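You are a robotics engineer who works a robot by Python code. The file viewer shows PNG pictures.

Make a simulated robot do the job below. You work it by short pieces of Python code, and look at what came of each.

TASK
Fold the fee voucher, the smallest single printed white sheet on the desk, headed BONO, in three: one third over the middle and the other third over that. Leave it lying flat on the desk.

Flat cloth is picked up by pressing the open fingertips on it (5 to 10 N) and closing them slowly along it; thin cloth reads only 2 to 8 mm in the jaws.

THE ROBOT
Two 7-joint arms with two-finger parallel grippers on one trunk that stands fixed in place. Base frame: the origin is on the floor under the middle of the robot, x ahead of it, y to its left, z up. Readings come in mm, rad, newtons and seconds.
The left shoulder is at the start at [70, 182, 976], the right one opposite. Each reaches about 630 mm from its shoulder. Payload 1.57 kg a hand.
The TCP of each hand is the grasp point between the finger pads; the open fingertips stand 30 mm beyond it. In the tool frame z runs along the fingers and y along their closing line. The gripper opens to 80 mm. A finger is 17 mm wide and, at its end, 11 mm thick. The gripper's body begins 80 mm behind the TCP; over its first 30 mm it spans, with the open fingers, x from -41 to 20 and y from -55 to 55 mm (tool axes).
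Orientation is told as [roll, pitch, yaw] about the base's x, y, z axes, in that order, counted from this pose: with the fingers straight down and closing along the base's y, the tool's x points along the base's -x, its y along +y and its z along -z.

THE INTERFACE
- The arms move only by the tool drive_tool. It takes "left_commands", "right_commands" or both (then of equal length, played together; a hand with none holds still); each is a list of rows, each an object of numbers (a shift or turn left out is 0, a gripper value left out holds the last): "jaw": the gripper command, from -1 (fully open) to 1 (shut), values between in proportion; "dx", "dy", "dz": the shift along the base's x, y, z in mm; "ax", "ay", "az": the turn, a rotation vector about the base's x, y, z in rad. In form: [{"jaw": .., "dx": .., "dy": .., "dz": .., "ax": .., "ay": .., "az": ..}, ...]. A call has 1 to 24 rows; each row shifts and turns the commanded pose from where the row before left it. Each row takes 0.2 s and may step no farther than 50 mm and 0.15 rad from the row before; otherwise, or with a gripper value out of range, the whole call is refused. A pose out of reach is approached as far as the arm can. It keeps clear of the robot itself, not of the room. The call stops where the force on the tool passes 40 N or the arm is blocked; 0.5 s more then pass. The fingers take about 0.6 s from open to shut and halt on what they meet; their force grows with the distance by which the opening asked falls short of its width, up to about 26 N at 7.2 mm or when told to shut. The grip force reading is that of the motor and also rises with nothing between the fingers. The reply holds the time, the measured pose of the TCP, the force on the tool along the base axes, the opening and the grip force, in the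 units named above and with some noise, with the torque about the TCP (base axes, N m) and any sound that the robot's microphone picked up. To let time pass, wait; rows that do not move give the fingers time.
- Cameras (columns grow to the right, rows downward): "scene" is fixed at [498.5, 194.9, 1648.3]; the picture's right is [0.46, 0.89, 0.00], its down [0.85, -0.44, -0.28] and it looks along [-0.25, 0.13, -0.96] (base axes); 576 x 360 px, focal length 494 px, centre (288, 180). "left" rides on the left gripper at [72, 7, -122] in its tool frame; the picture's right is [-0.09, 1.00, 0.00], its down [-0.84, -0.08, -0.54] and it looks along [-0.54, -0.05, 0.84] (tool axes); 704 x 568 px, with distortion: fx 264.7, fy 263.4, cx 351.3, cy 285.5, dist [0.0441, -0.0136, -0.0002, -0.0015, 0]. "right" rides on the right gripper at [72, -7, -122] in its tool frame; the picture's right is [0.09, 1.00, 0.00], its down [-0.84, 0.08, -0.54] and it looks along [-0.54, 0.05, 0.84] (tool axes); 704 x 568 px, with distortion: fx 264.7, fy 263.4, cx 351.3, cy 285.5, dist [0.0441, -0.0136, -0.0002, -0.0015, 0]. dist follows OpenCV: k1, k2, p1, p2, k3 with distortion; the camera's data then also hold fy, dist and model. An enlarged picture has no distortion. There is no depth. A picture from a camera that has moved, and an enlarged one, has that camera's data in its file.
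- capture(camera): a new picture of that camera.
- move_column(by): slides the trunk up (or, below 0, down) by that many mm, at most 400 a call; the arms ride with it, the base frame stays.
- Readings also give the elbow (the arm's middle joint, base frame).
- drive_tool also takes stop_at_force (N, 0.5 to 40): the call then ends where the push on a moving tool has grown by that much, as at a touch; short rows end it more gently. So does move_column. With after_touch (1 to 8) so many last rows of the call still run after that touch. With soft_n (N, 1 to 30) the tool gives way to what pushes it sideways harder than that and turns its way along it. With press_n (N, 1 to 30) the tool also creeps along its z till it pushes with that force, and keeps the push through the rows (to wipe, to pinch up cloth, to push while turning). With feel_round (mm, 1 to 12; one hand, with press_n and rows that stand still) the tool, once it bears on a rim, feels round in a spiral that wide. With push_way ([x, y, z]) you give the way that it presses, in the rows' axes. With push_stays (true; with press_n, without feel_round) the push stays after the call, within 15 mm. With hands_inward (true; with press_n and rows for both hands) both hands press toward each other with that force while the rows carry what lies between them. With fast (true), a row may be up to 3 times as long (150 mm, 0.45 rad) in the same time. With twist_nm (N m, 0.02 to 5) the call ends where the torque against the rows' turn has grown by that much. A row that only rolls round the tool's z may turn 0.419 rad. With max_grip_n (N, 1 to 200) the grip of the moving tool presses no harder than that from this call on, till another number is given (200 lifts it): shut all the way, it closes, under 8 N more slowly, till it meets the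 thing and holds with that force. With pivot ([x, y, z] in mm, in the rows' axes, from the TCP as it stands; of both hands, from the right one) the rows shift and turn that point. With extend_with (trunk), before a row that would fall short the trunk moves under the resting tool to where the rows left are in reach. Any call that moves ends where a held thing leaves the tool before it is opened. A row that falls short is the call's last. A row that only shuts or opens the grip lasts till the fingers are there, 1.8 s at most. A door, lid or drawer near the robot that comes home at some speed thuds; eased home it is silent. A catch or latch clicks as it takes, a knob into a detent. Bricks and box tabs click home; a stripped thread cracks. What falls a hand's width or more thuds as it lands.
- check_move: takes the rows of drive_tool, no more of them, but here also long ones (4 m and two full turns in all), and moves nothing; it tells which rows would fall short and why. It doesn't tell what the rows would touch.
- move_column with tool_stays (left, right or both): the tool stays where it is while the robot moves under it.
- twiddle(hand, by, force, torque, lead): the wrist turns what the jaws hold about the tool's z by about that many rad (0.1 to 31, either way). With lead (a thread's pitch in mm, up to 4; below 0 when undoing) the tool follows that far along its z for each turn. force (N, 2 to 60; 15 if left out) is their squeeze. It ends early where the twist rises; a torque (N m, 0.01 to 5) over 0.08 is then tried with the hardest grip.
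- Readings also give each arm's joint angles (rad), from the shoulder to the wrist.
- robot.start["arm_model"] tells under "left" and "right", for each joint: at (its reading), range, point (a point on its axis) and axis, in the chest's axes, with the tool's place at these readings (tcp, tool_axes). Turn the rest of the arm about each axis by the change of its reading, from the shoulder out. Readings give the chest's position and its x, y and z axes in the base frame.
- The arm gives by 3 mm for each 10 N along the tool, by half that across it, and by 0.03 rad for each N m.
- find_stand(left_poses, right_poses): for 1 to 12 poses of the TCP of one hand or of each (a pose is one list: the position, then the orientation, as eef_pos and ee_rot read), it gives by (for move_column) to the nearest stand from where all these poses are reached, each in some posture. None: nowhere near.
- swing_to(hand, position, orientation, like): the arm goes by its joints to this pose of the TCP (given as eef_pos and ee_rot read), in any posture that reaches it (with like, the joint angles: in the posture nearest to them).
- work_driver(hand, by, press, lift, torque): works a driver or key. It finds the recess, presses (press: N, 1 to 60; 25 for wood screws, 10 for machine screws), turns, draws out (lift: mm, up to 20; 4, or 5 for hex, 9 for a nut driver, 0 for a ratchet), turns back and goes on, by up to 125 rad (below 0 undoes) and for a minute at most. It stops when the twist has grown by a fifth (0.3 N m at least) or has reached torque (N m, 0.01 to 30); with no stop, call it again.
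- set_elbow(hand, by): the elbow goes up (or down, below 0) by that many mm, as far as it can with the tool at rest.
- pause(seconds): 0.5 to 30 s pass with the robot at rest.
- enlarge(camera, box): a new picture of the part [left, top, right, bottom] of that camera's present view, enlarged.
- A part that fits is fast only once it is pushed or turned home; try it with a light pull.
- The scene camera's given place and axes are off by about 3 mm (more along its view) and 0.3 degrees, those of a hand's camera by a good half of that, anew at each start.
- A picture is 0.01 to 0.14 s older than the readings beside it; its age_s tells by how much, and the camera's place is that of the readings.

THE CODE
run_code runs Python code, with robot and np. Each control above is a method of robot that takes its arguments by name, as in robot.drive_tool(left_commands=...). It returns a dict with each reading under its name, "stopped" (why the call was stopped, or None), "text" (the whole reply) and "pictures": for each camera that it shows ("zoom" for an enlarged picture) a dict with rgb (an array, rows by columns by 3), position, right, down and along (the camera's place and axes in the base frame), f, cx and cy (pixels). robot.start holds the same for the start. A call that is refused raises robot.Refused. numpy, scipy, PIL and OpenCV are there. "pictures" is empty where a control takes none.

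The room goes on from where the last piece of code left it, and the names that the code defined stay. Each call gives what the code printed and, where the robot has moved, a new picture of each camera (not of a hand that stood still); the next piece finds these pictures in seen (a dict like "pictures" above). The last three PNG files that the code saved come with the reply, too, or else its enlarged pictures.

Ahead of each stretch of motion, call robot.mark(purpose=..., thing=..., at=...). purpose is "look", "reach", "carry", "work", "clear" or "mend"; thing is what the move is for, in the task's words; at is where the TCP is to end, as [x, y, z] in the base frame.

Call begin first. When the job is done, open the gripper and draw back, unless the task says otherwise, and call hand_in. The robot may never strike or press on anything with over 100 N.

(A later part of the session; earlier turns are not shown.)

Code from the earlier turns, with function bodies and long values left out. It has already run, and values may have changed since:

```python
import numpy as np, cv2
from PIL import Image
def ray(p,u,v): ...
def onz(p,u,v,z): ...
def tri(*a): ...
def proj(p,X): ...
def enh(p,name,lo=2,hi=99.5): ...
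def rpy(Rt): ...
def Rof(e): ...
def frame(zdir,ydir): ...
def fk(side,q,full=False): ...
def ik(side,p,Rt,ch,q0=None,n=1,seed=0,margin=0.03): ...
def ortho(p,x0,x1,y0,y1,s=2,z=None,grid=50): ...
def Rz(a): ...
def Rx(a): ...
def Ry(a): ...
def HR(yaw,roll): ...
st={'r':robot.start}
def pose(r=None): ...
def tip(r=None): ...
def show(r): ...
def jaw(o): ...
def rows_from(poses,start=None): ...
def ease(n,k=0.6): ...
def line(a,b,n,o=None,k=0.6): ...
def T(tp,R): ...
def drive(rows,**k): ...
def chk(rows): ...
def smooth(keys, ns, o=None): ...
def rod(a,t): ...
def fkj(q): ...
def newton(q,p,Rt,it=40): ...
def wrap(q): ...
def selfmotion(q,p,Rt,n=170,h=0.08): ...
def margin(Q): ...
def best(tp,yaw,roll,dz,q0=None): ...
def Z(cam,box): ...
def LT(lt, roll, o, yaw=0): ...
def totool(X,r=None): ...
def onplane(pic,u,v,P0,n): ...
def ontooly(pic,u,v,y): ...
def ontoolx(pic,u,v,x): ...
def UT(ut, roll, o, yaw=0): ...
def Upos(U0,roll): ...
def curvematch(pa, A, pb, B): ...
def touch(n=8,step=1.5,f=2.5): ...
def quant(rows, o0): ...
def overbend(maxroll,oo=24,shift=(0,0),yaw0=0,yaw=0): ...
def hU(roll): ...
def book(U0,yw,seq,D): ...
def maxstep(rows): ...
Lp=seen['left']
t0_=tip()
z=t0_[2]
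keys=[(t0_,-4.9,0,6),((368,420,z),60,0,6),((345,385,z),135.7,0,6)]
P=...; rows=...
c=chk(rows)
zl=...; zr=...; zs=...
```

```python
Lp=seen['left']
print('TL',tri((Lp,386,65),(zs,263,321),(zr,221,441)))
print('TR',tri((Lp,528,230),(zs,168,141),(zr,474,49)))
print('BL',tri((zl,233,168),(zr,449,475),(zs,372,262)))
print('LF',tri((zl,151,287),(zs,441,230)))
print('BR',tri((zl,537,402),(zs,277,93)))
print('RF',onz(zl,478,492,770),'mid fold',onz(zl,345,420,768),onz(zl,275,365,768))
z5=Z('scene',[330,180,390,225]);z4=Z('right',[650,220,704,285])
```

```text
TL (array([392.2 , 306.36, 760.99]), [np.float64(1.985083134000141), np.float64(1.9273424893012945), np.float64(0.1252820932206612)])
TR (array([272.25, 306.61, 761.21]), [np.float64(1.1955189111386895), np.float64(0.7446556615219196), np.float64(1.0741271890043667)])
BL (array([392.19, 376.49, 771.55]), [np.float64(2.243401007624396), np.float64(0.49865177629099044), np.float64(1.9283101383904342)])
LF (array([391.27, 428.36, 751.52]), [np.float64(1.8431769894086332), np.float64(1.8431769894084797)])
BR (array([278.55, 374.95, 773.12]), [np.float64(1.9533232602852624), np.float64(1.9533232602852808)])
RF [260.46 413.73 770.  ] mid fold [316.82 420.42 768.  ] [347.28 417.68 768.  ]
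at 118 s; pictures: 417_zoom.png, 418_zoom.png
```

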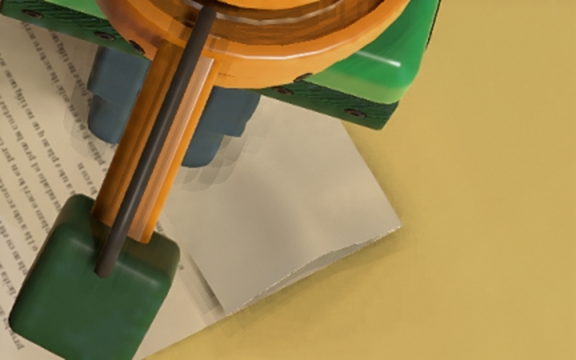

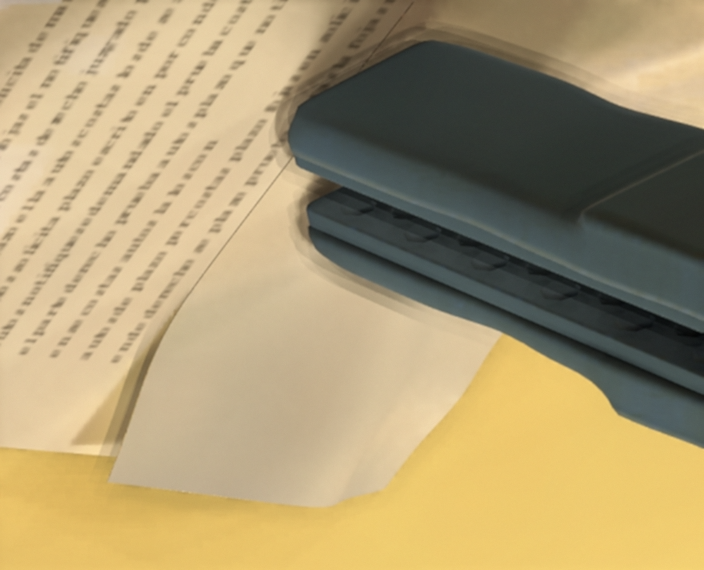

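```python
t0_=tip()
keys=[(t0_,135.5,0,6),((345.6,389,780),135.5,0,6),((345,402,802),135.5,0,6),((340,414,825),130,0,6),((305,418,828),98,0,6),((293,418,812),90,0,6)]
P=[x[:2] for x in smooth(keys,[2,2,2,5,3])];rows=rows_from(P);print(maxstep(rows));c=chk(rows)
if 'every row' in c['text']:
    robot.mark(purpose='reach',thing="fee voucher's first crease",at=[292,416,792])
    drive(rows)
    zl=Z('left',[150,115,450,385]); zs=Z('scene',[255,135,395,250]); zr=Z('right',[560,150,704,300])
```

```text
(np.float64(0.1348257205805892), np.float64(15.811570350151765))
every row is in reach
t 120.8 stop None tcp [292.9, 418.4, 839.7] tip [292.99 418.46 809.7 ] rot [-0.17 -0.11 90.13] F [0.5, -0.1, 0.1] M [0.0, -0.02, -0.01] open 5.9 gf 0.0 
  q [-0.047, 1.976, 0.208, 1.412, 1.948, -1.772, 1.506] elb [94.1, 378.1, 999.3] chest [2.6, 1.6, 913.1]
   ["left joints allow a turn about the tool's z of: [4.538, -1.92]"]
at 121 s; pictures: scene, left, 421_zoom.png, 422_zoom.png, 423_zoom.png
```

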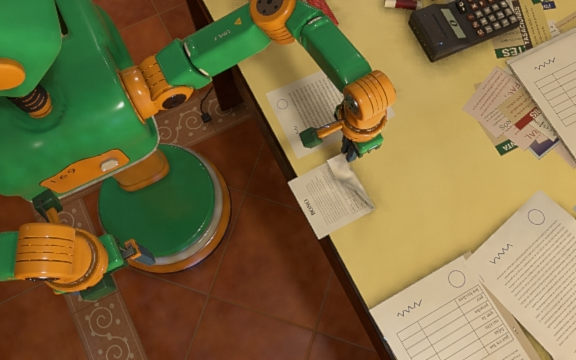

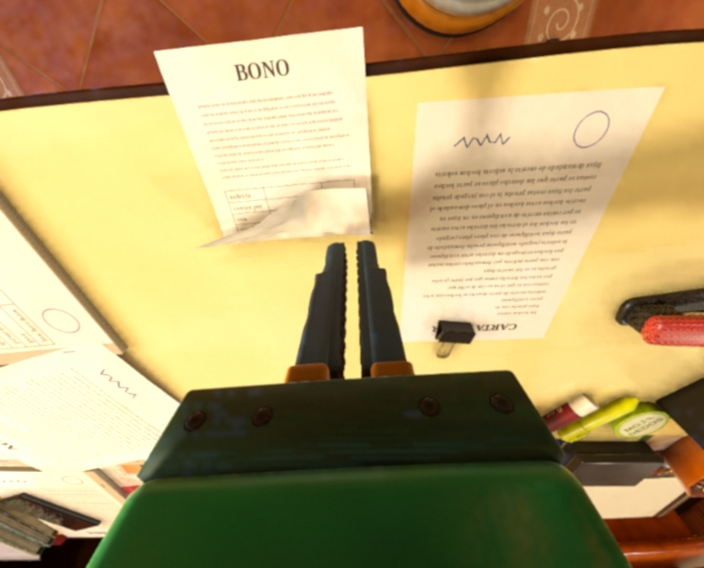

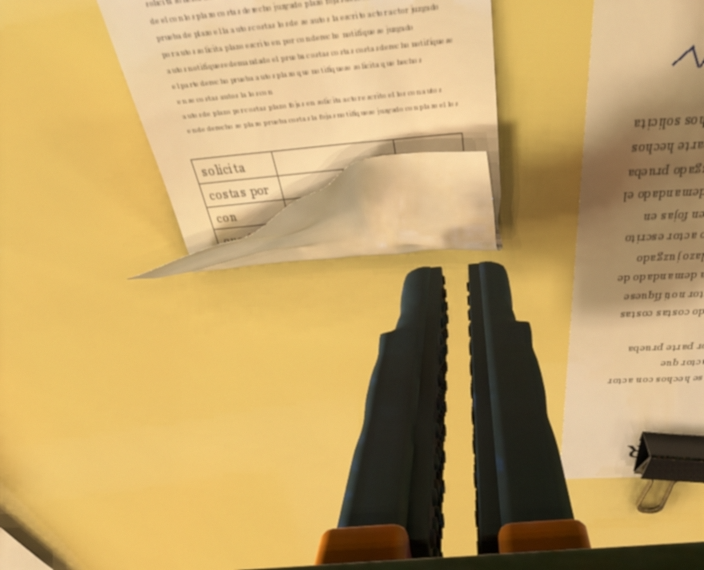

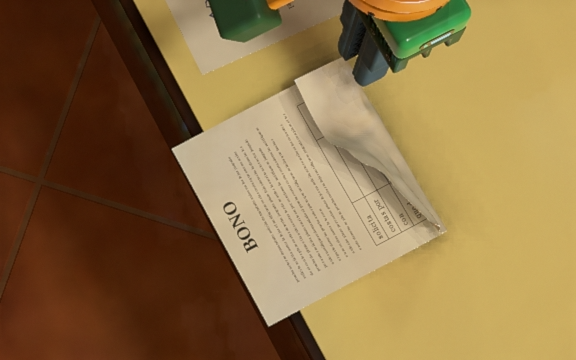

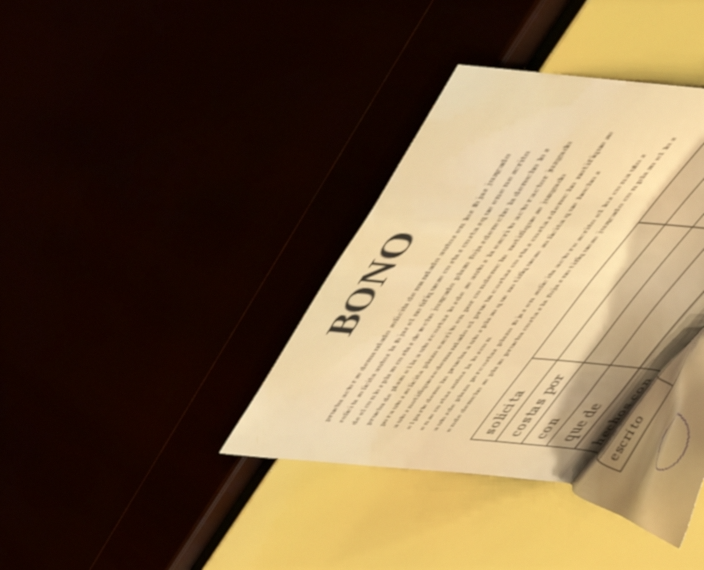

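```python
print('RF',tri((zl,501,247),(zs,343,58)),'BR',tri((zl,486,152),(zs,294,80)),'LF',tri((zs,446,231),(zr,590,486)),'BL',tri((zl,127,279),(zr,678,547)))
print('TL',tri((zs,269,326),(zr,219,452)),'TR',tri((zs,171,149),(zr,458,65)))
print('fold pts',onz(zl,400,251,766),onz(zl,300,258,765))
keys=[(tip(),90,0,6),((293,418,785),90,0,6),((293,415.5,770),90,0,6)]
P=[x[:2] for x in smooth(keys,[2,2])]
robot.mark(purpose='work',thing="fee voucher's first crease",at=[293,415,792])
drive(rows_from(P)); drive([dict(dz=-1.5,dy=-0.3)]*8,stop_at_force=4)
zl=Z('left',[150,115,450,385]); zs=Z('scene',[255,135,395,250])
```

```text
RF (array([275.54, 424.46, 766.42]), [np.float64(0.20844377939811803), np.float64(0.20844377939813147)]) BR (array([279.36, 386.8 , 784.83]), [np.float64(0.31780504951858174), np.float64(0.3178050495185163)]) LF (array([394.82, 426.3 , 770.48]), [np.float64(2.700726357427212), np.float64(2.700726357427192)]) BL (array([388.43, 407.04, 811.83]), [np.float64(1.9709850441929466), np.float64(1.9709850441927161)])
TL (array([397.48, 309.04, 759.97]), [np.float64(0.744799142037417), np.float64(0.7447991420372754)]) TR (array([276.54, 307.12, 759.68]), [np.float64(0.963213416930903), np.float64(0.9632134169309502)])
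fold pts [312.5  423.09 766.  ] [350.17 422.93 765.  ]
t 122.0 stop None tcp [291.8, 414.9, 799.9] tip [291.68 414.72 769.9 ] rot [ 0.23  0.34 90.18] F [-0.2, -0.6, -0.4] M [0.0, 0.03, 0.03] open 5.9 gf 0.2 
  q [-0.012, 1.866, 0.131, 1.522, 1.864, -1.7, 1.566] elb [91.5, 389.4, 980.7] chest [2.6, 1.6, 913.1]
   ["left joints allow a turn about the tool's z of: [4.538, -1.92]"]
t 124.1 stop stopped in row 8 (left hand): the force on the tool changed by as much as was asked; the commanded pose now lies on the row's line, as far along as the tool got tcp [293.6, 413.3, 791.1] tip [293.48 413.12 761.1 ] rot [ 0.23  0.34 90.18] F [0.2, -0.8, 2.3] M [0.0, -0.07, 0.0] open 5.9 gf 0.3 
  q [0.01, 1.836, 0.105, 1.546, 1.838, -1.689, 1.58] elb [93.3, 392.1, 973.8] chest [2.5, 1.3, 913.1]
   ["left joints allow a turn about the tool's z of: [4.538, -1.92]", "stopped in row 8 (left hand): the force on the tool changed by as much as was asked; the commanded pose now lies on the row's line, as far along as the tool got"]
at 124 s; pictures: scene, left, 427_zoom.png, 428_zoom.png
```

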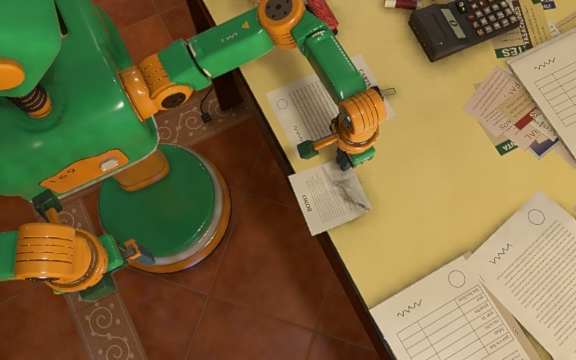

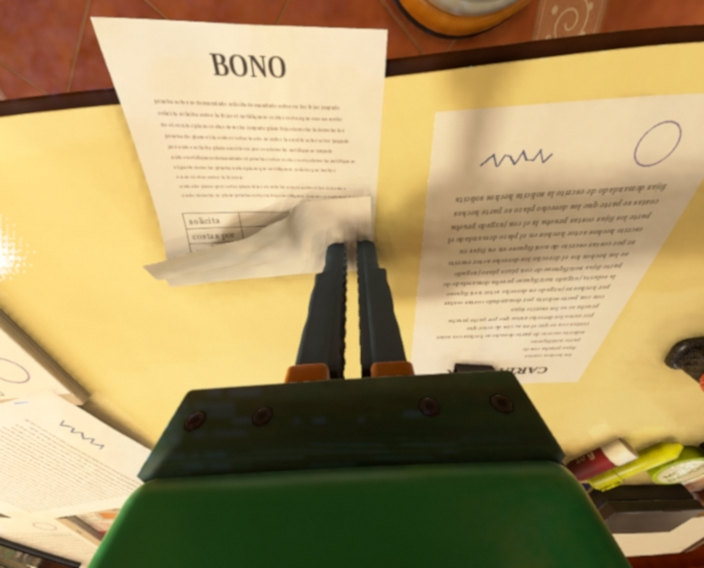

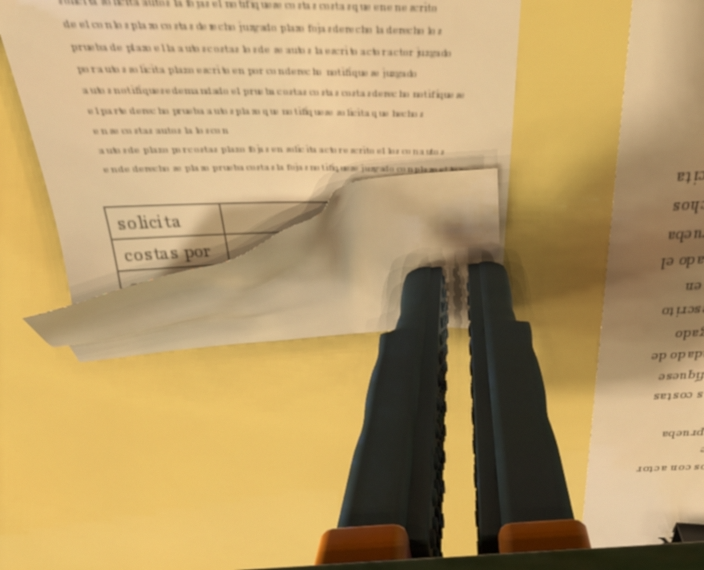

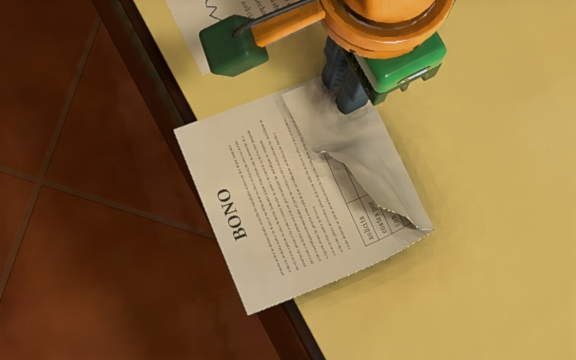

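```python
Lp=seen['left']
print('fold by fingers',onz(zl,458,327,763),onz(zl,385,332,764),onz(zl,230,345,767))
print('LF',tri((zl,80,360),(zs,432,231)))
print('TL',tri((Lp,91,16),(zs,248,316)),'TR',tri((Lp,388,29),(zs,173,130)))
print('BR',tri((zl,497,167),(zs,283,94)))
print('right edge',onz(zl,505,250,762),onz(zl,519,0,762))
```

```text
fold by fingers [292.78 426.   763.  ] [315.11 425.17 764.  ] [362.09 423.75 767.  ]
LF (array([395.19, 414.57, 784.3 ]), [np.float64(0.4115615767171074), np.float64(0.41156157671690596)])
TL (array([387.41, 300.18, 760.8 ]), [np.float64(0.3003639930694946), np.float64(0.3003639930695321)]) TR (array([267.48, 313.36, 759.22]), [np.float64(0.13679967437811527), np.float64(0.13679967437807075)])
BR (array([278.16, 381.15, 760.92]), [np.float64(1.2719622412969214), np.float64(1.271962241296668)])
right edge [277.33 402.78 762.  ] [271.61 343.08 762.  ]
at 124 s; pictures: none, as the robot has not moved
```

```python
p,R=pose();o=5.9;yw=90.2;U0=tip()+R[:,1]*o/2
P=[T(UT(U0,-0.6,o,yw),HR(yw,-0.6))+(None,)]*2
for oo in (11,17,23,29,35,41,47,53,59,65,71,76,80):
    P.append(T(UT(U0,-0.6,oo,yw),HR(yw,-0.6))+(oo,))
P+=[T(UT(U0,0.3,80,yw),HR(yw,0.3))+(None,)]*3
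robot.mark(purpose='work',thing="fee voucher's first crease",at=list(P[-1][0]))
drive(rows_from(P),press_n=11)
zl=Z('left',[200,115,500,385]); zs=Z('scene',[255,135,395,250]); zr=Z('right',[560,150,704,300])
```

```text
t 127.9 stop None tcp [327.0, 412.2, 790.4] tip [326.97 412.38 760.4 ] rot [ 0.06 -0.34 90.18] F [-3.5, 0.3, 11.6] M [-0.06, -0.15, -0.02] open 79.9 gf 0.1 
  q [-0.396, 2.025, 0.297, 1.346, 2.002, -1.536, 1.499] elb [129.9, 376.2, 1000.6] chest [-0.4, 0.9, 913.8]
   ["left joints allow a turn about the tool's z of: [4.538, -1.571]"]
at 128 s; pictures: scene, left, 431_zoom.png, 432_zoom.png, 433_zoom.png
```

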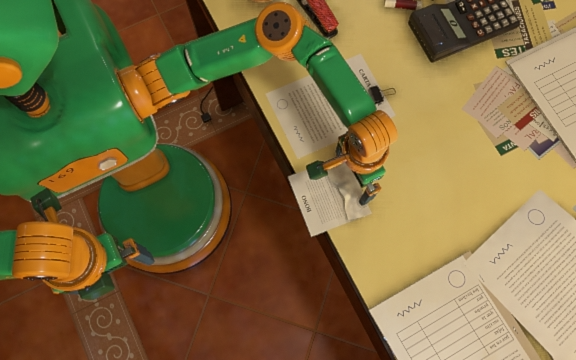

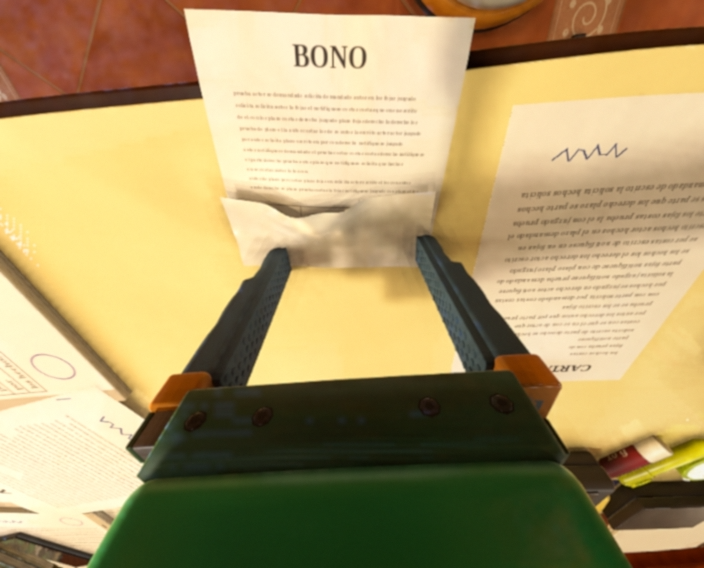

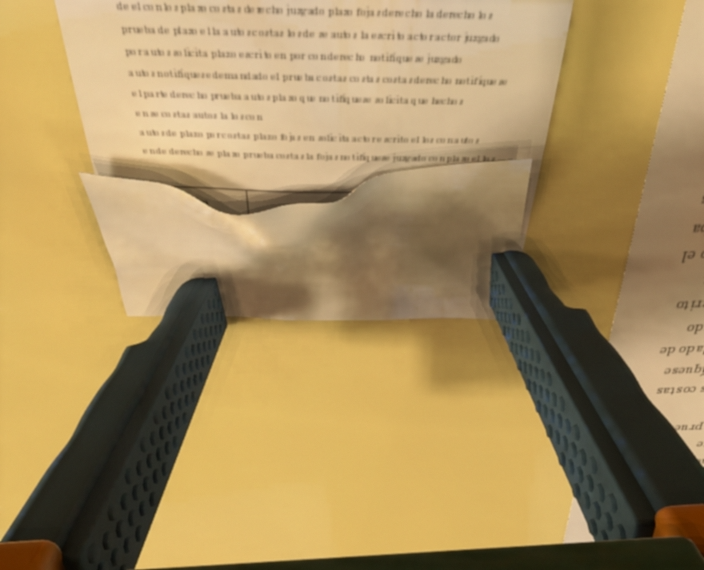

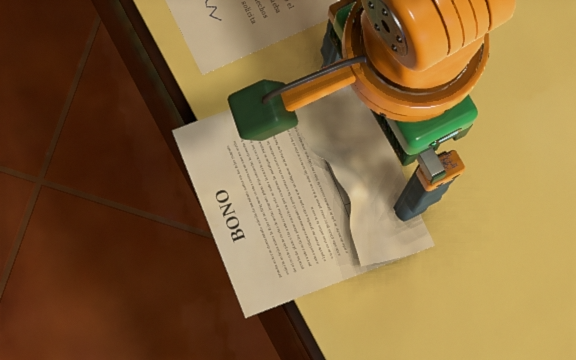

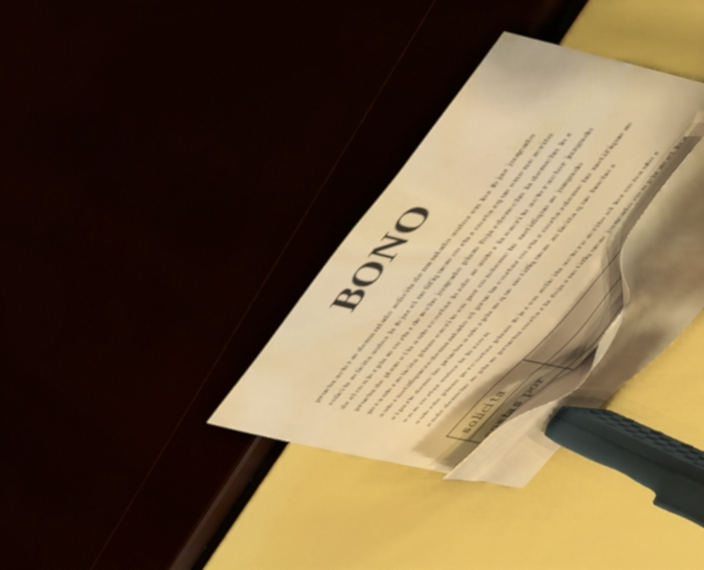

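```python
Lp=seen['left']
TLb=tri((Lp,184,9),(zs,246,318),(zr,206,421))[0];TRb=tri((Lp,475,17),(zs,172,131),(zr,504,31))[0];print(TLb,TRb)
print('BL',tri((zl,79,173),(zs,360,265),(zr,443,478)))
print('LF',tri((zl,128,315),(zs,434,246),(zr,525,487)))
print('fold',[onz(zl,*uv,763) for uv in [(128,315),(240,319),(360,319),(490,319)]])
print('BR',onz(zl,531,159,764))
curvematch(zl,[(130,178),(175,186),(210,206),(245,214),(290,205),(340,200),(360,180),(400,169),(470,163)],zr,[(443,478),(480,446),(520,415),(570,385),(597,355),(622,305),(620,255),(650,200),(690,130)])
```

```text
[387.35 299.85 757.97] [268.33 312.91 760.76]
BL (array([392.22, 369.99, 775.64]), [np.float64(2.215975721354596), np.float64(0.6028865713117306), np.float64(1.8840404294940913)])
LF (array([399.64, 416.57, 762.18]), [np.float64(2.746991500253806), np.float64(1.1900863912549573), np.float64(2.092087569445405)])
fold [array([396.29, 414.68, 763.  ]), array([363.03, 419.08, 763.  ]), array([326.92, 422.35, 763.  ]), array([287.76, 425.9 , 763.  ])]
BR [279.54 379.29 764.  ]
(130, 178) [375.93 370.84 780.5 ] 0.07
(175, 186) [365.49 373.11 782.32] 0.05
(210, 206) [358.81 378.55 781.83] 0.05
(245, 214) [351.12 381.44 781.02] 0.02
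(290, 205) [340.19 380.5  780.26] 0.07
(340, 200) [328.66 382.45 773.56] 0.01
(360, 180) [323.34 378.03 773.41] 0.02
(400, 169) [313.41 376.99 770.7 ] 0.07
(470, 163) [295.57 378.18 766.58] 0.09
at 128 s; pictures: none, as the robot has not moved
```

```python
p,R=pose();t0_=tip()
P=line((p,R),T((325,408,t0_[2]),HR(96.4,0)),3)
robot.mark(purpose='work',thing='fee voucher',at=list(P[-1][0]))
drive(rows_from(P),press_n=9)
t0_=tip()
keys=[(t0_,96.4,0,80),((325,409,775),96.4,0,80),((325,412,815),94,0,80)]
P=[x[:2] for x in smooth(keys,[2,2])]
robot.mark(purpose='reach',thing="fee voucher's second fold line",at=list(P[-1][0]))
drive(rows_from(P))
zl=Z('left',[220,115,480,345]); zs=Z('scene',[255,135,395,250]); zr=Z('right',[560,150,704,300])
```

```text
t 128.9 stop None tcp [327.5, 408.5, 791.3] tip [327.47 408.5  761.3 ] rot [ 0.06  0.   96.14] F [0.7, 1.0, 7.3] M [0.03, -0.06, -0.04] open 80.0 gf 0.1 
  q [-0.363, 2.018, 0.278, 1.379, 2.002, -1.538, 1.621] elb [128.1, 375.3, 998.0] chest [1.3, 0.9, 913.2]
   ["left joints allow a turn about the tool's z of: [4.538, -1.745]"]
t 130.3 stop None tcp [324.7, 413.5, 840.6] tip [324.66 413.29 810.6 ] rot [ 0.11  0.4  94.37] F [-0.1, 0.0, 0.0] M [-0.04, -0.02, 0.01] open 80.5 gf 0.0 
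  q [-0.332, 2.108, 0.328, 1.227, 2.07, -1.691, 1.51] elb [126.5, 366.1, 1016.7] chest [2.0, 2.1, 913.8]
   ["left joints allow a turn about the tool's z of: [4.538, -1.745]"]
at 130 s; pictures: scene, left, 437_zoom.png, 438_zoom.png, 439_zoom.png
```

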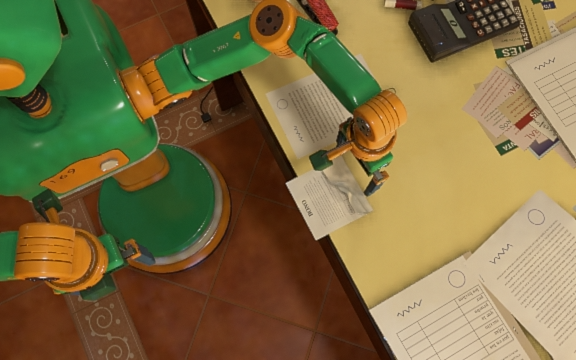

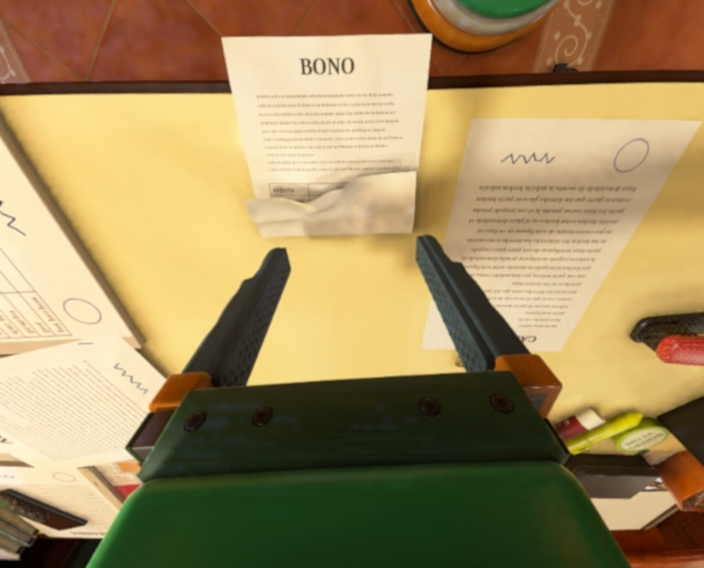

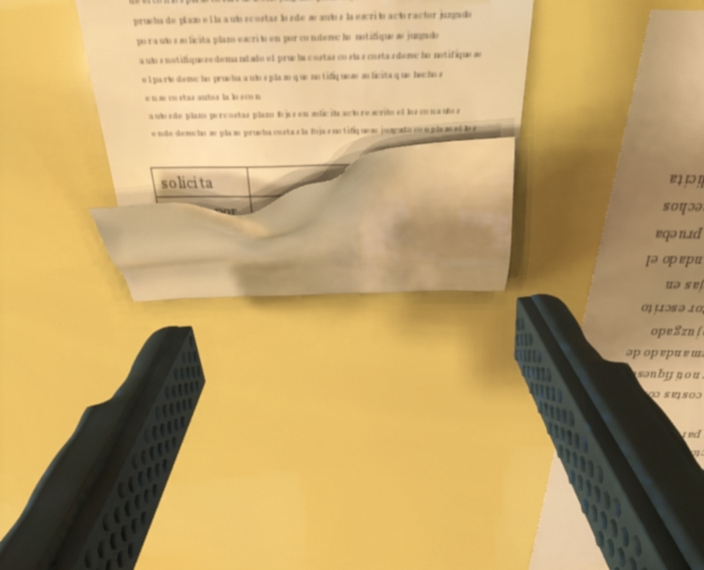

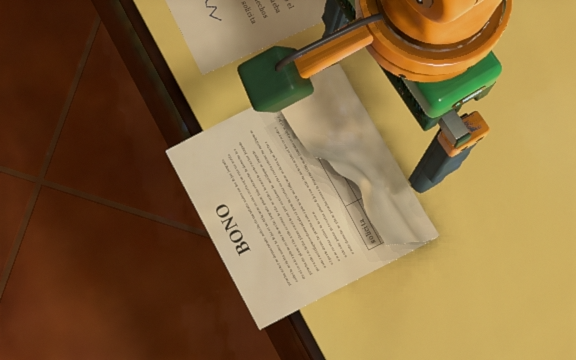

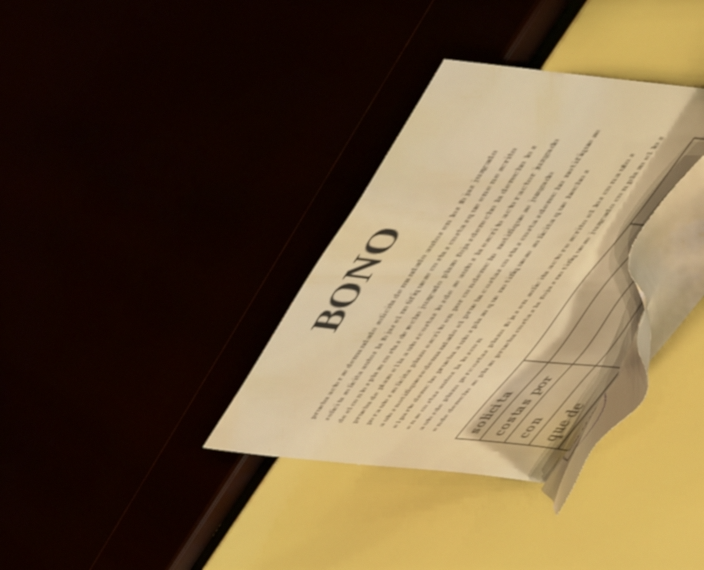

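```python
Lp=seen['left']
print('TLb',tri((Lp,221,37),(zs,260,329),(zr,203,447)));print('TRb',tri((Lp,432,33),(zs,165,151),(zr,444,59)))
print('BL',tri((zl,89,208),(zs,383,244),(zr,556,514)))
print('LF',tri((zl,134,300),(zs,438,237)))
print('BR',tri((zl,515,137),(zs,281,110)))
print('fold',[onz(zl,*uv,762) for uv in [(134,300),(240,296),(360,294),(505,290)]])
curvematch(zl,[(130,205),(180,205),(220,215),(255,216),(280,192),(340,176),(362,152),(420,143)],zr,[(556,514),(580,465),(610,428),(642,400),(648,370),(638,330),(642,300),(629,260),(640,225),(670,188),(704,155)])
z4=Z('right',[655,225,704,295]);z2=Z('left',[245,190,305,245]);z5=Z('scene',[335,185,385,225])
```

```text
TLb (array([396.36, 303.76, 759.22]), [np.float64(0.3108321182878772), np.float64(0.9543339979991782), np.float64(0.7618668634667422)])
TRb (array([276.25, 303.68, 758.77]), [np.float64(0.9986842134829279), np.float64(0.6921753748611883), np.float64(1.5276800071584884)])
BL (array([390.18, 382.88, 799.06]), [np.float64(0.38388677698189716), np.float64(1.182282503041547), np.float64(0.8551926626220936)])
LF (array([397.04, 421.74, 761.6 ]), [np.float64(0.3667706470619199), np.float64(0.3667706470619094)])
BR (array([272.55, 383.41, 720.19]), [np.float64(3.94610433653956), np.float64(3.94610433653965)])
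fold [array([396.84, 421.96, 762.  ]), array([362.2 , 421.24, 762.  ]), array([323.27, 421.29, 762.  ]), array([276.44, 420.82, 762.  ])]
(130, 205) [380.1  382.94 797.32] 0.06
(180, 205) [368.26 383.72 795.16] 0.05
(220, 215) [358.95 386.83 793.47] 0.03
(255, 216) [350.17 387.59 792.23] 0.01
(280, 192) [343.14 381.53 792.95] 0.01
(340, 176) [328.16 380.29 781.94] 0.0
(362, 152) [322.24 374.66 780.53] 0.0
(420, 143) [306.44 373.93 773.61] 0.04
at 130 s; pictures: 441_zoom.png, 442_zoom.png, 443_zoom.png
```

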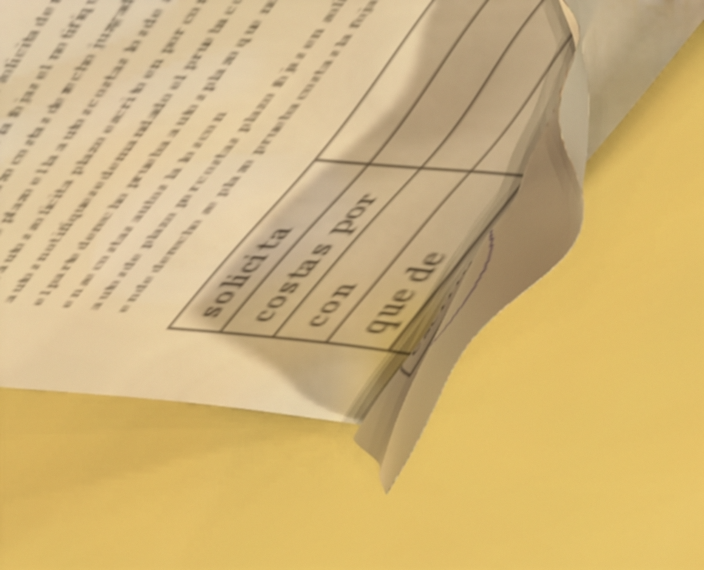

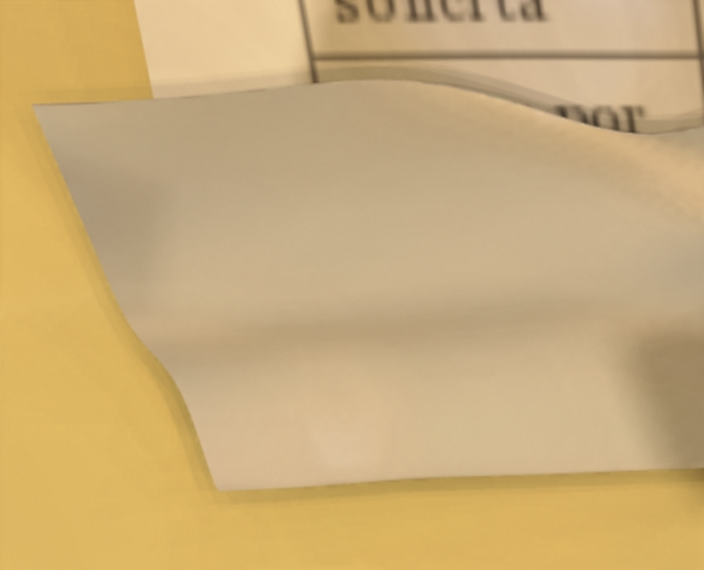

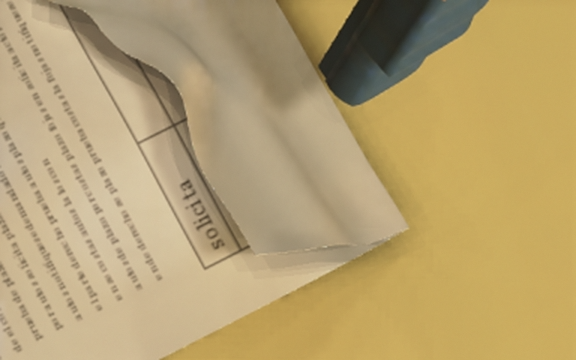

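```python
keys=[(tip(),94.4,0,80),((362,412,806),91,0,25),((374,410.5,790),90,0,0),((374,409.5,768),90,0,0)]
P=smooth(keys,[3,2,2]);rows=quant(rows_from(P),80)
robot.mark(purpose='work',thing="fee voucher's first crease",at=[374,409,791])
drive(rows); touch(6,f=3)
drive([dict(dz=0)]*7,press_n=22)
zl=Z('left',[260,135,520,365])
keys=[(tip(),90,0,0),((374,411,778),90,0,0),((368,414,800),90,0,0)]
drive(rows_from([x[:2] for x in smooth(keys,[2,2])]))
zl2=Z('left',[270,115,530,345]); zs=Z('scene',[255,135,395,250]); zr=Z('right',[560,150,704,300])
Image.fromarray(zl['rgb']).save('a.png');Image.fromarray(zl2['rgb']).save('b.png');Image.fromarray(zr['rgb']).save('c.png')
```

```text
t 132.2 stop None tcp [374.4, 407.8, 798.4] tip [374.43 408.04 768.4 ] rot [-0.06 -0.46 89.95] F [-0.5, 0.1, -0.3] M [-0.01, -0.02, 0.0] open 0.0 gf 19.3 
  q [-0.707, 2.225, 0.442, 1.033, 2.166, -1.522, 1.388] elb [178.1, 350.0, 1006.6] chest [2.3, 1.9, 913.8]
   ["left joints allow a turn about the tool's z of: [4.363, -1.92]"]
t 134.1 stop stopped in row 6 (left hand): the force on the tool changed by as much as was asked; the commanded pose now lies on the row's line, as far along as the tool got tcp [374.5, 408.6, 791.6] tip [374.47 408.78 761.6 ] rot [ 0.06 -0.34 90.13] F [0.8, -1.1, 1.7] M [-0.06, -0.01, 0.0] open 0.0 gf 19.4 
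  q [-0.721, 2.215, 0.44, 1.047, 2.162, -1.497, 1.393] elb [177.0, 351.0, 1004.7] chest [2.1, 1.6, 913.8]
   ["left joints allow a turn about the tool's z of: [4.363, -1.92]", "stopped in row 6 (left hand): the force on the tool changed by as much as was asked; the commanded pose now lies on the row's line, as far along as the tool got"]
t 135.7 stop None tcp [374.2, 408.1, 791.4] tip [374.41 408.43 761.4 ] rot [-0.4  -0.63 89.95] F [2.6, 4.9, 22.0] M [0.05, -0.04, -0.03] open 0.0 gf 19.4 
  q [-0.73, 2.215, 0.442, 1.044, 2.161, -1.487, 1.391] elb [177.0, 351.5, 1003.5] chest [0.4, -0.9, 913.4]
   ["left joints allow a turn about the tool's z of: [4.363, -1.92]"]
t 137.0 stop None tcp [367.5, 413.5, 820.1] tip [367.23 413.44 790.1 ] rot [ 0.52  0.11 89.9 ] F [1.2, 0.2, 0.1] M [0.0, 0.0, 0.04] open 0.0 gf 19.5 
  q [-0.686, 2.246, 0.452, 0.941, 2.178, -1.616, 1.33] elb [177.7, 344.6, 1011.8] chest [2.2, 3.1, 914.1]
   ["left joints allow a turn about the tool's z of: [4.363, -1.745]"]
at 137 s; pictures: scene, left, a.png, b.png, c.png
```

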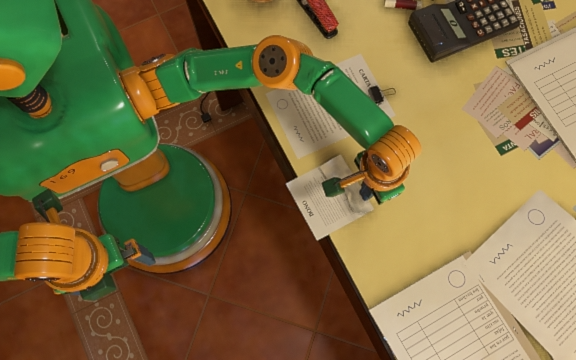

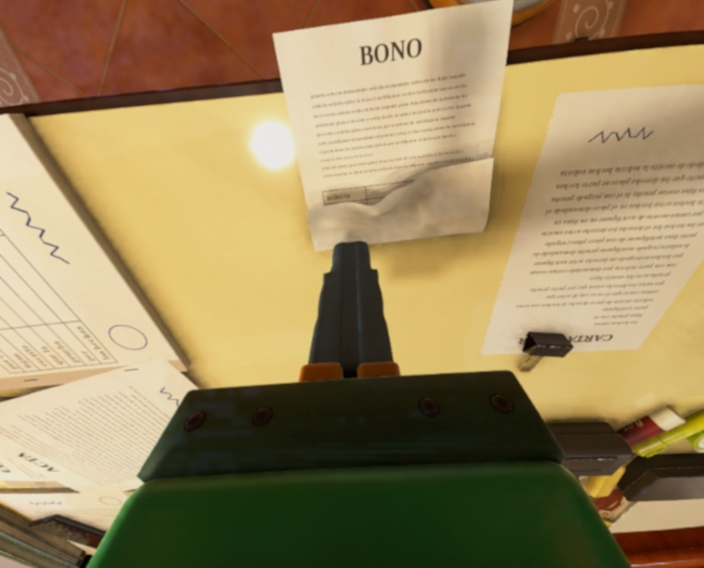

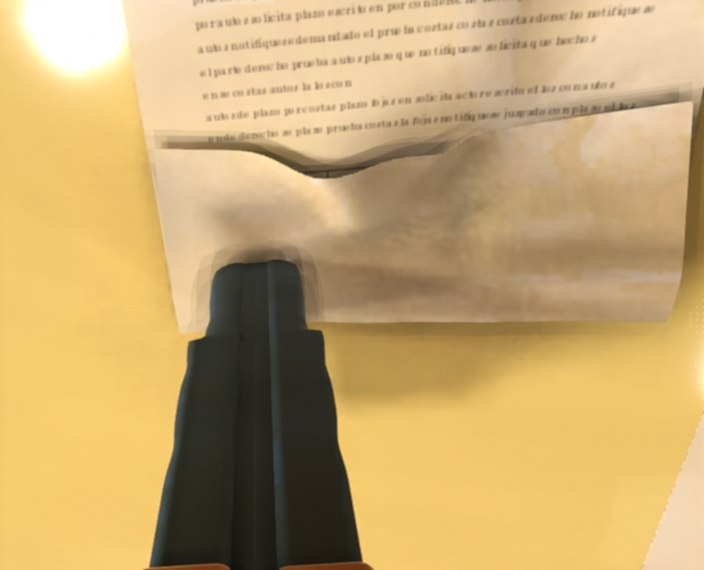

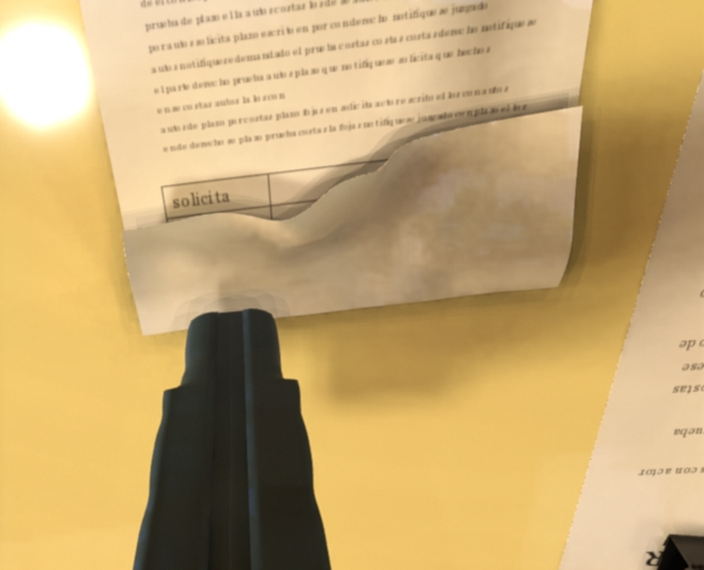

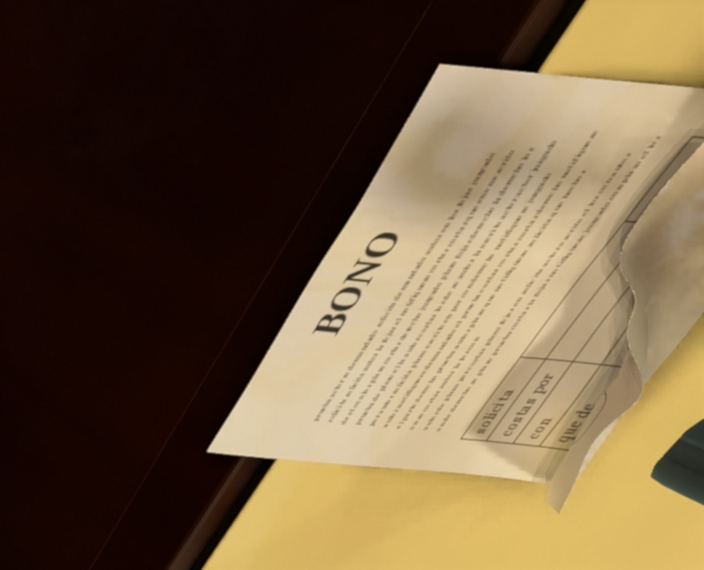

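```python
print('TLb',tri((zs,261,331),(zr,206,451)),'TRb',tri((zs,165,154),(zr,439,64)))
keys=[(tip(),89.9,0.5,0),((362,402,815),80,0,0),((345,352,822),40,5,40),(UT((337,352,800),20,76,5),5,20,76),(UT((337,362,773),30,76,0),0,30,76)]
P=smooth(keys,[3,6,6,3]);rows=quant(rows_from(P),0);print(maxstep(rows));c=chk(rows)
if 'every row' in c['text'] and maxstep(rows)[0]<0.15:
    robot.mark(purpose='reach',thing="fee voucher's second fold line",at=list(P[-1][0]+[0,5,-11]))
    drive(rows)
    p,R=pose();print('U',tip()+R[:,1]*st['r']['left_opening']/2)
    zl=Z('left',[250,105,510,385]); zs=Z('scene',[255,135,395,250])
```

```text
TLb (array([397.56, 303.77, 760.92]), [np.float64(1.3290123659444235), np.float64(1.3290123659443425)]) TRb (array([277.3 , 302.67, 759.45]), [np.float64(1.2824860368050572), np.float64(1.2824860368049988)])
(np.float64(0.13152665818652368), np.float64(15.733433132466645))
every row is in reach
t 141.6 stop None tcp [337.6, 314.9, 780.6] tip [337.61 329.75 754.54] rot [29.68  0.11 -0.23] F [-0.6, -0.7, 0.2] M [0.01, 0.02, 0.02] open 74.2 gf 0.0 
  q [-0.648, 2.37, 0.583, 1.962, 1.717, -1.534, 0.841] elb [183.9, 323.9, 1036.6] chest [2.0, 1.1, 912.9]
   ["left joints allow a turn about the tool's z of: [3.84, -2.094]"]
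U [337.77 361.99 772.91]
at 142 s; pictures: scene, left, 455_zoom.png, 456_zoom.png
```

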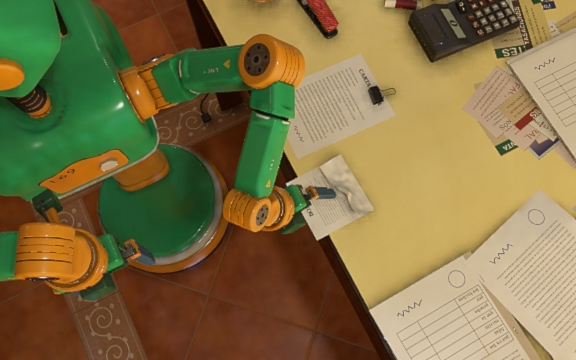

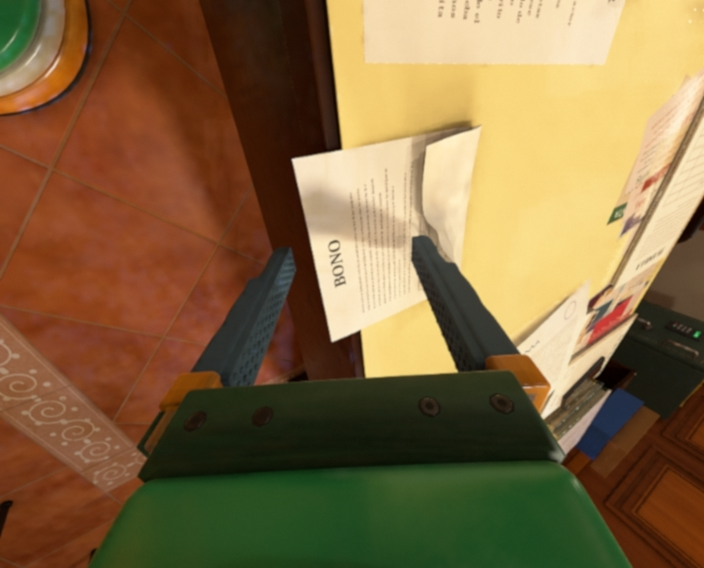

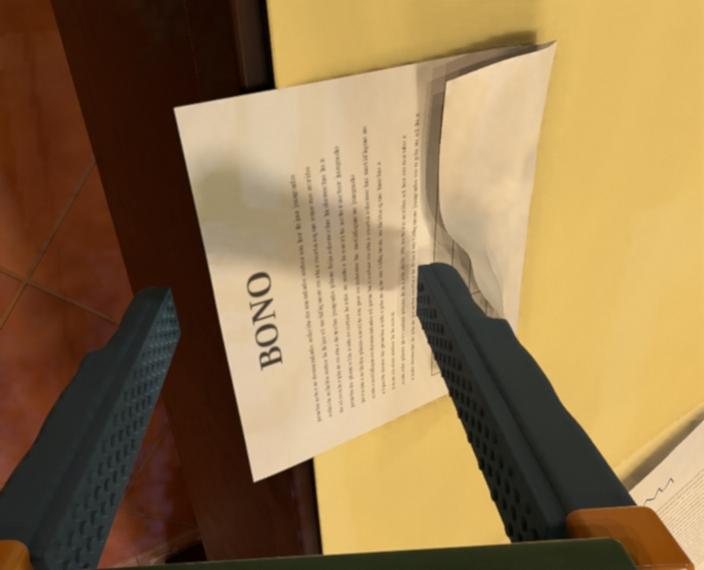

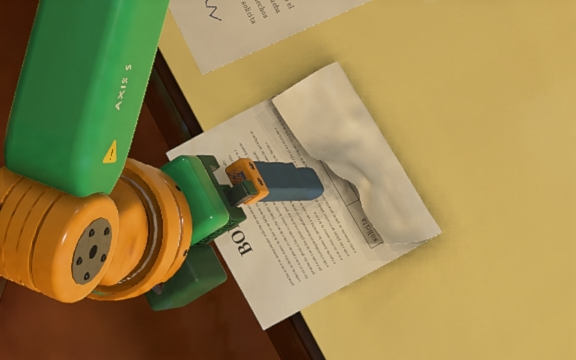

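```python
a=tri((zl,174,108),(zs,164,154))[0];b=tri((zl,254,482),(zs,264,330))[0];print(a,b,onz(zl,174,108,759.5),onz(zl,254,482,759.5))
print('folds',tri((zl,555,42),(zs,334,62))[0],onz(zs,441,234,762))
yB=(onz(zl,174,108,759.5)[1]+onz(zl,254,482,759.5)[1]+a[1]+b[1])/4;print(yB)
p,R=pose();U=tip()+R[:,1]*74.2/2
d=np.array([0,yB+63-U[1],767-U[2]])
r=drive([dict(dy=float(d[1]),dz=float(d[2]))]+[dict(dz=-1.5)]*7,stop_at_force=3)
p,R=pose();print('U',tip()+R[:,1]*st['r']['left_opening']/2)
zl=Z('left',[280,125,510,365])
print(onz(seen['left'],*proj(seen['left'],[337,yB,759.5]),759.5))
```

```text
[280.44 300.13 766.38] [399.02 304.29 760.43] [281.56 301.62 759.5 ] [399.99 303.98 759.5 ]
folds [278.31 416.67 768.69] [396.44 423.73 762.  ]
302.50293769379243
t 143.7 stop stopped in row 8 (left hand): the force on the tool changed by as much as was asked; the commanded pose now lies on the row's line, as far along as the tool got tcp [338.4, 318.4, 768.1] tip [338.49 333.31 742.07] rot [29.79 -0.06 -0.23] F [-0.4, 0.2, 1.2] M [0.08, 0.0, -0.02] open 74.3 gf 0.0 
  q [-0.675, 2.363, 0.564, 1.969, 1.682, -1.503, 0.859] elb [184.0, 327.6, 1025.6] chest [1.8, 0.9, 912.9]
   ["left joints allow a turn about the tool's z of: [3.84, -2.094]", "stopped in row 8 (left hand): the force on the tool changed by as much as was asked; the commanded pose now lies on the row's line, as far along as the tool got"]
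U [338.6  365.55 760.52]
[336.99 302.5  759.5 ]
at 144 s; pictures: scene, left, 459_zoom.png
```

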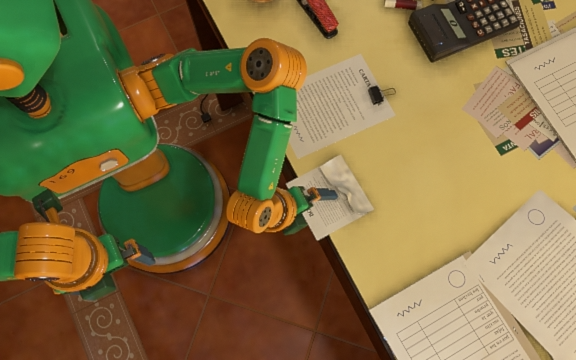

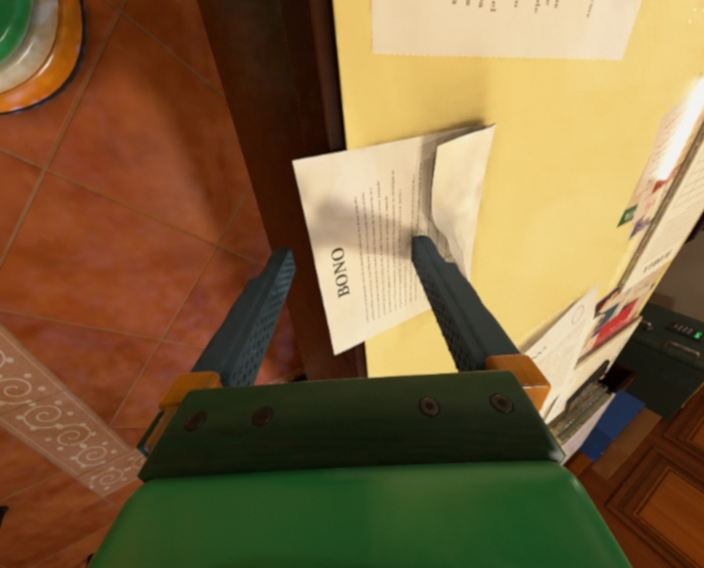

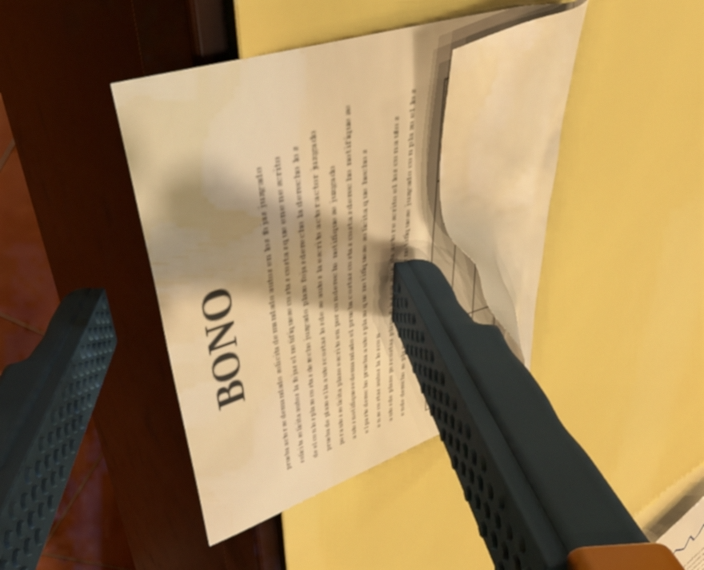

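```python
p,R=pose();o=74.3;U0=tip()+R[:,1]*o/2;yw=0
P=[T(UT(U0,29.8,o,yw),HR(yw,29.8))+(None,)]*2
for y,rr,oo in [(364,32,None),(361,36,70),(357,40,65),(353,43.5,59),(349,45,53),(345,45.5,48),(341,45.5,43),(338,45.5,38.5),(336,45.5,34.5)]:
    P.append(T(UT((U0[0],y,U0[2]),rr,(oo or o)-1,yw),HR(yw,rr))+(oo,))
rows=rows_from(P);c=chk(rows)
if 'every row' in c['text']:
    robot.mark(purpose='work',thing="fee voucher's second third",at=list(P[-1][0]))
    drive(rows,press_n=6)
    p,R=pose();print('U',tip()+R[:,1]*st['r']['left_opening']/2)
    zl=Z('left',[250,105,510,405]); zs=Z('scene',[255,135,395,250])
```

```text
every row is in reach
t 146.2 stop None tcp [338.1, 306.9, 769.0] tip [337.91 328.77 748.47] rot [46.81  0.17  0.34] F [1.4, 3.2, 12.9] M [0.49, 0.05, -0.01] open 35.8 gf 6.3 
  q [-0.874, 2.59, 0.648, 1.97, 1.606, -1.662, 1.117] elb [229.4, 285.1, 1022.6] chest [1.6, 0.2, 913.7]
   ["left joints allow a turn about the tool's z of: [4.014, -1.745]"]
U [337.87 341.02 761.52]
at 146 s; pictures: scene, left, 463_zoom.png, 464_zoom.png
```

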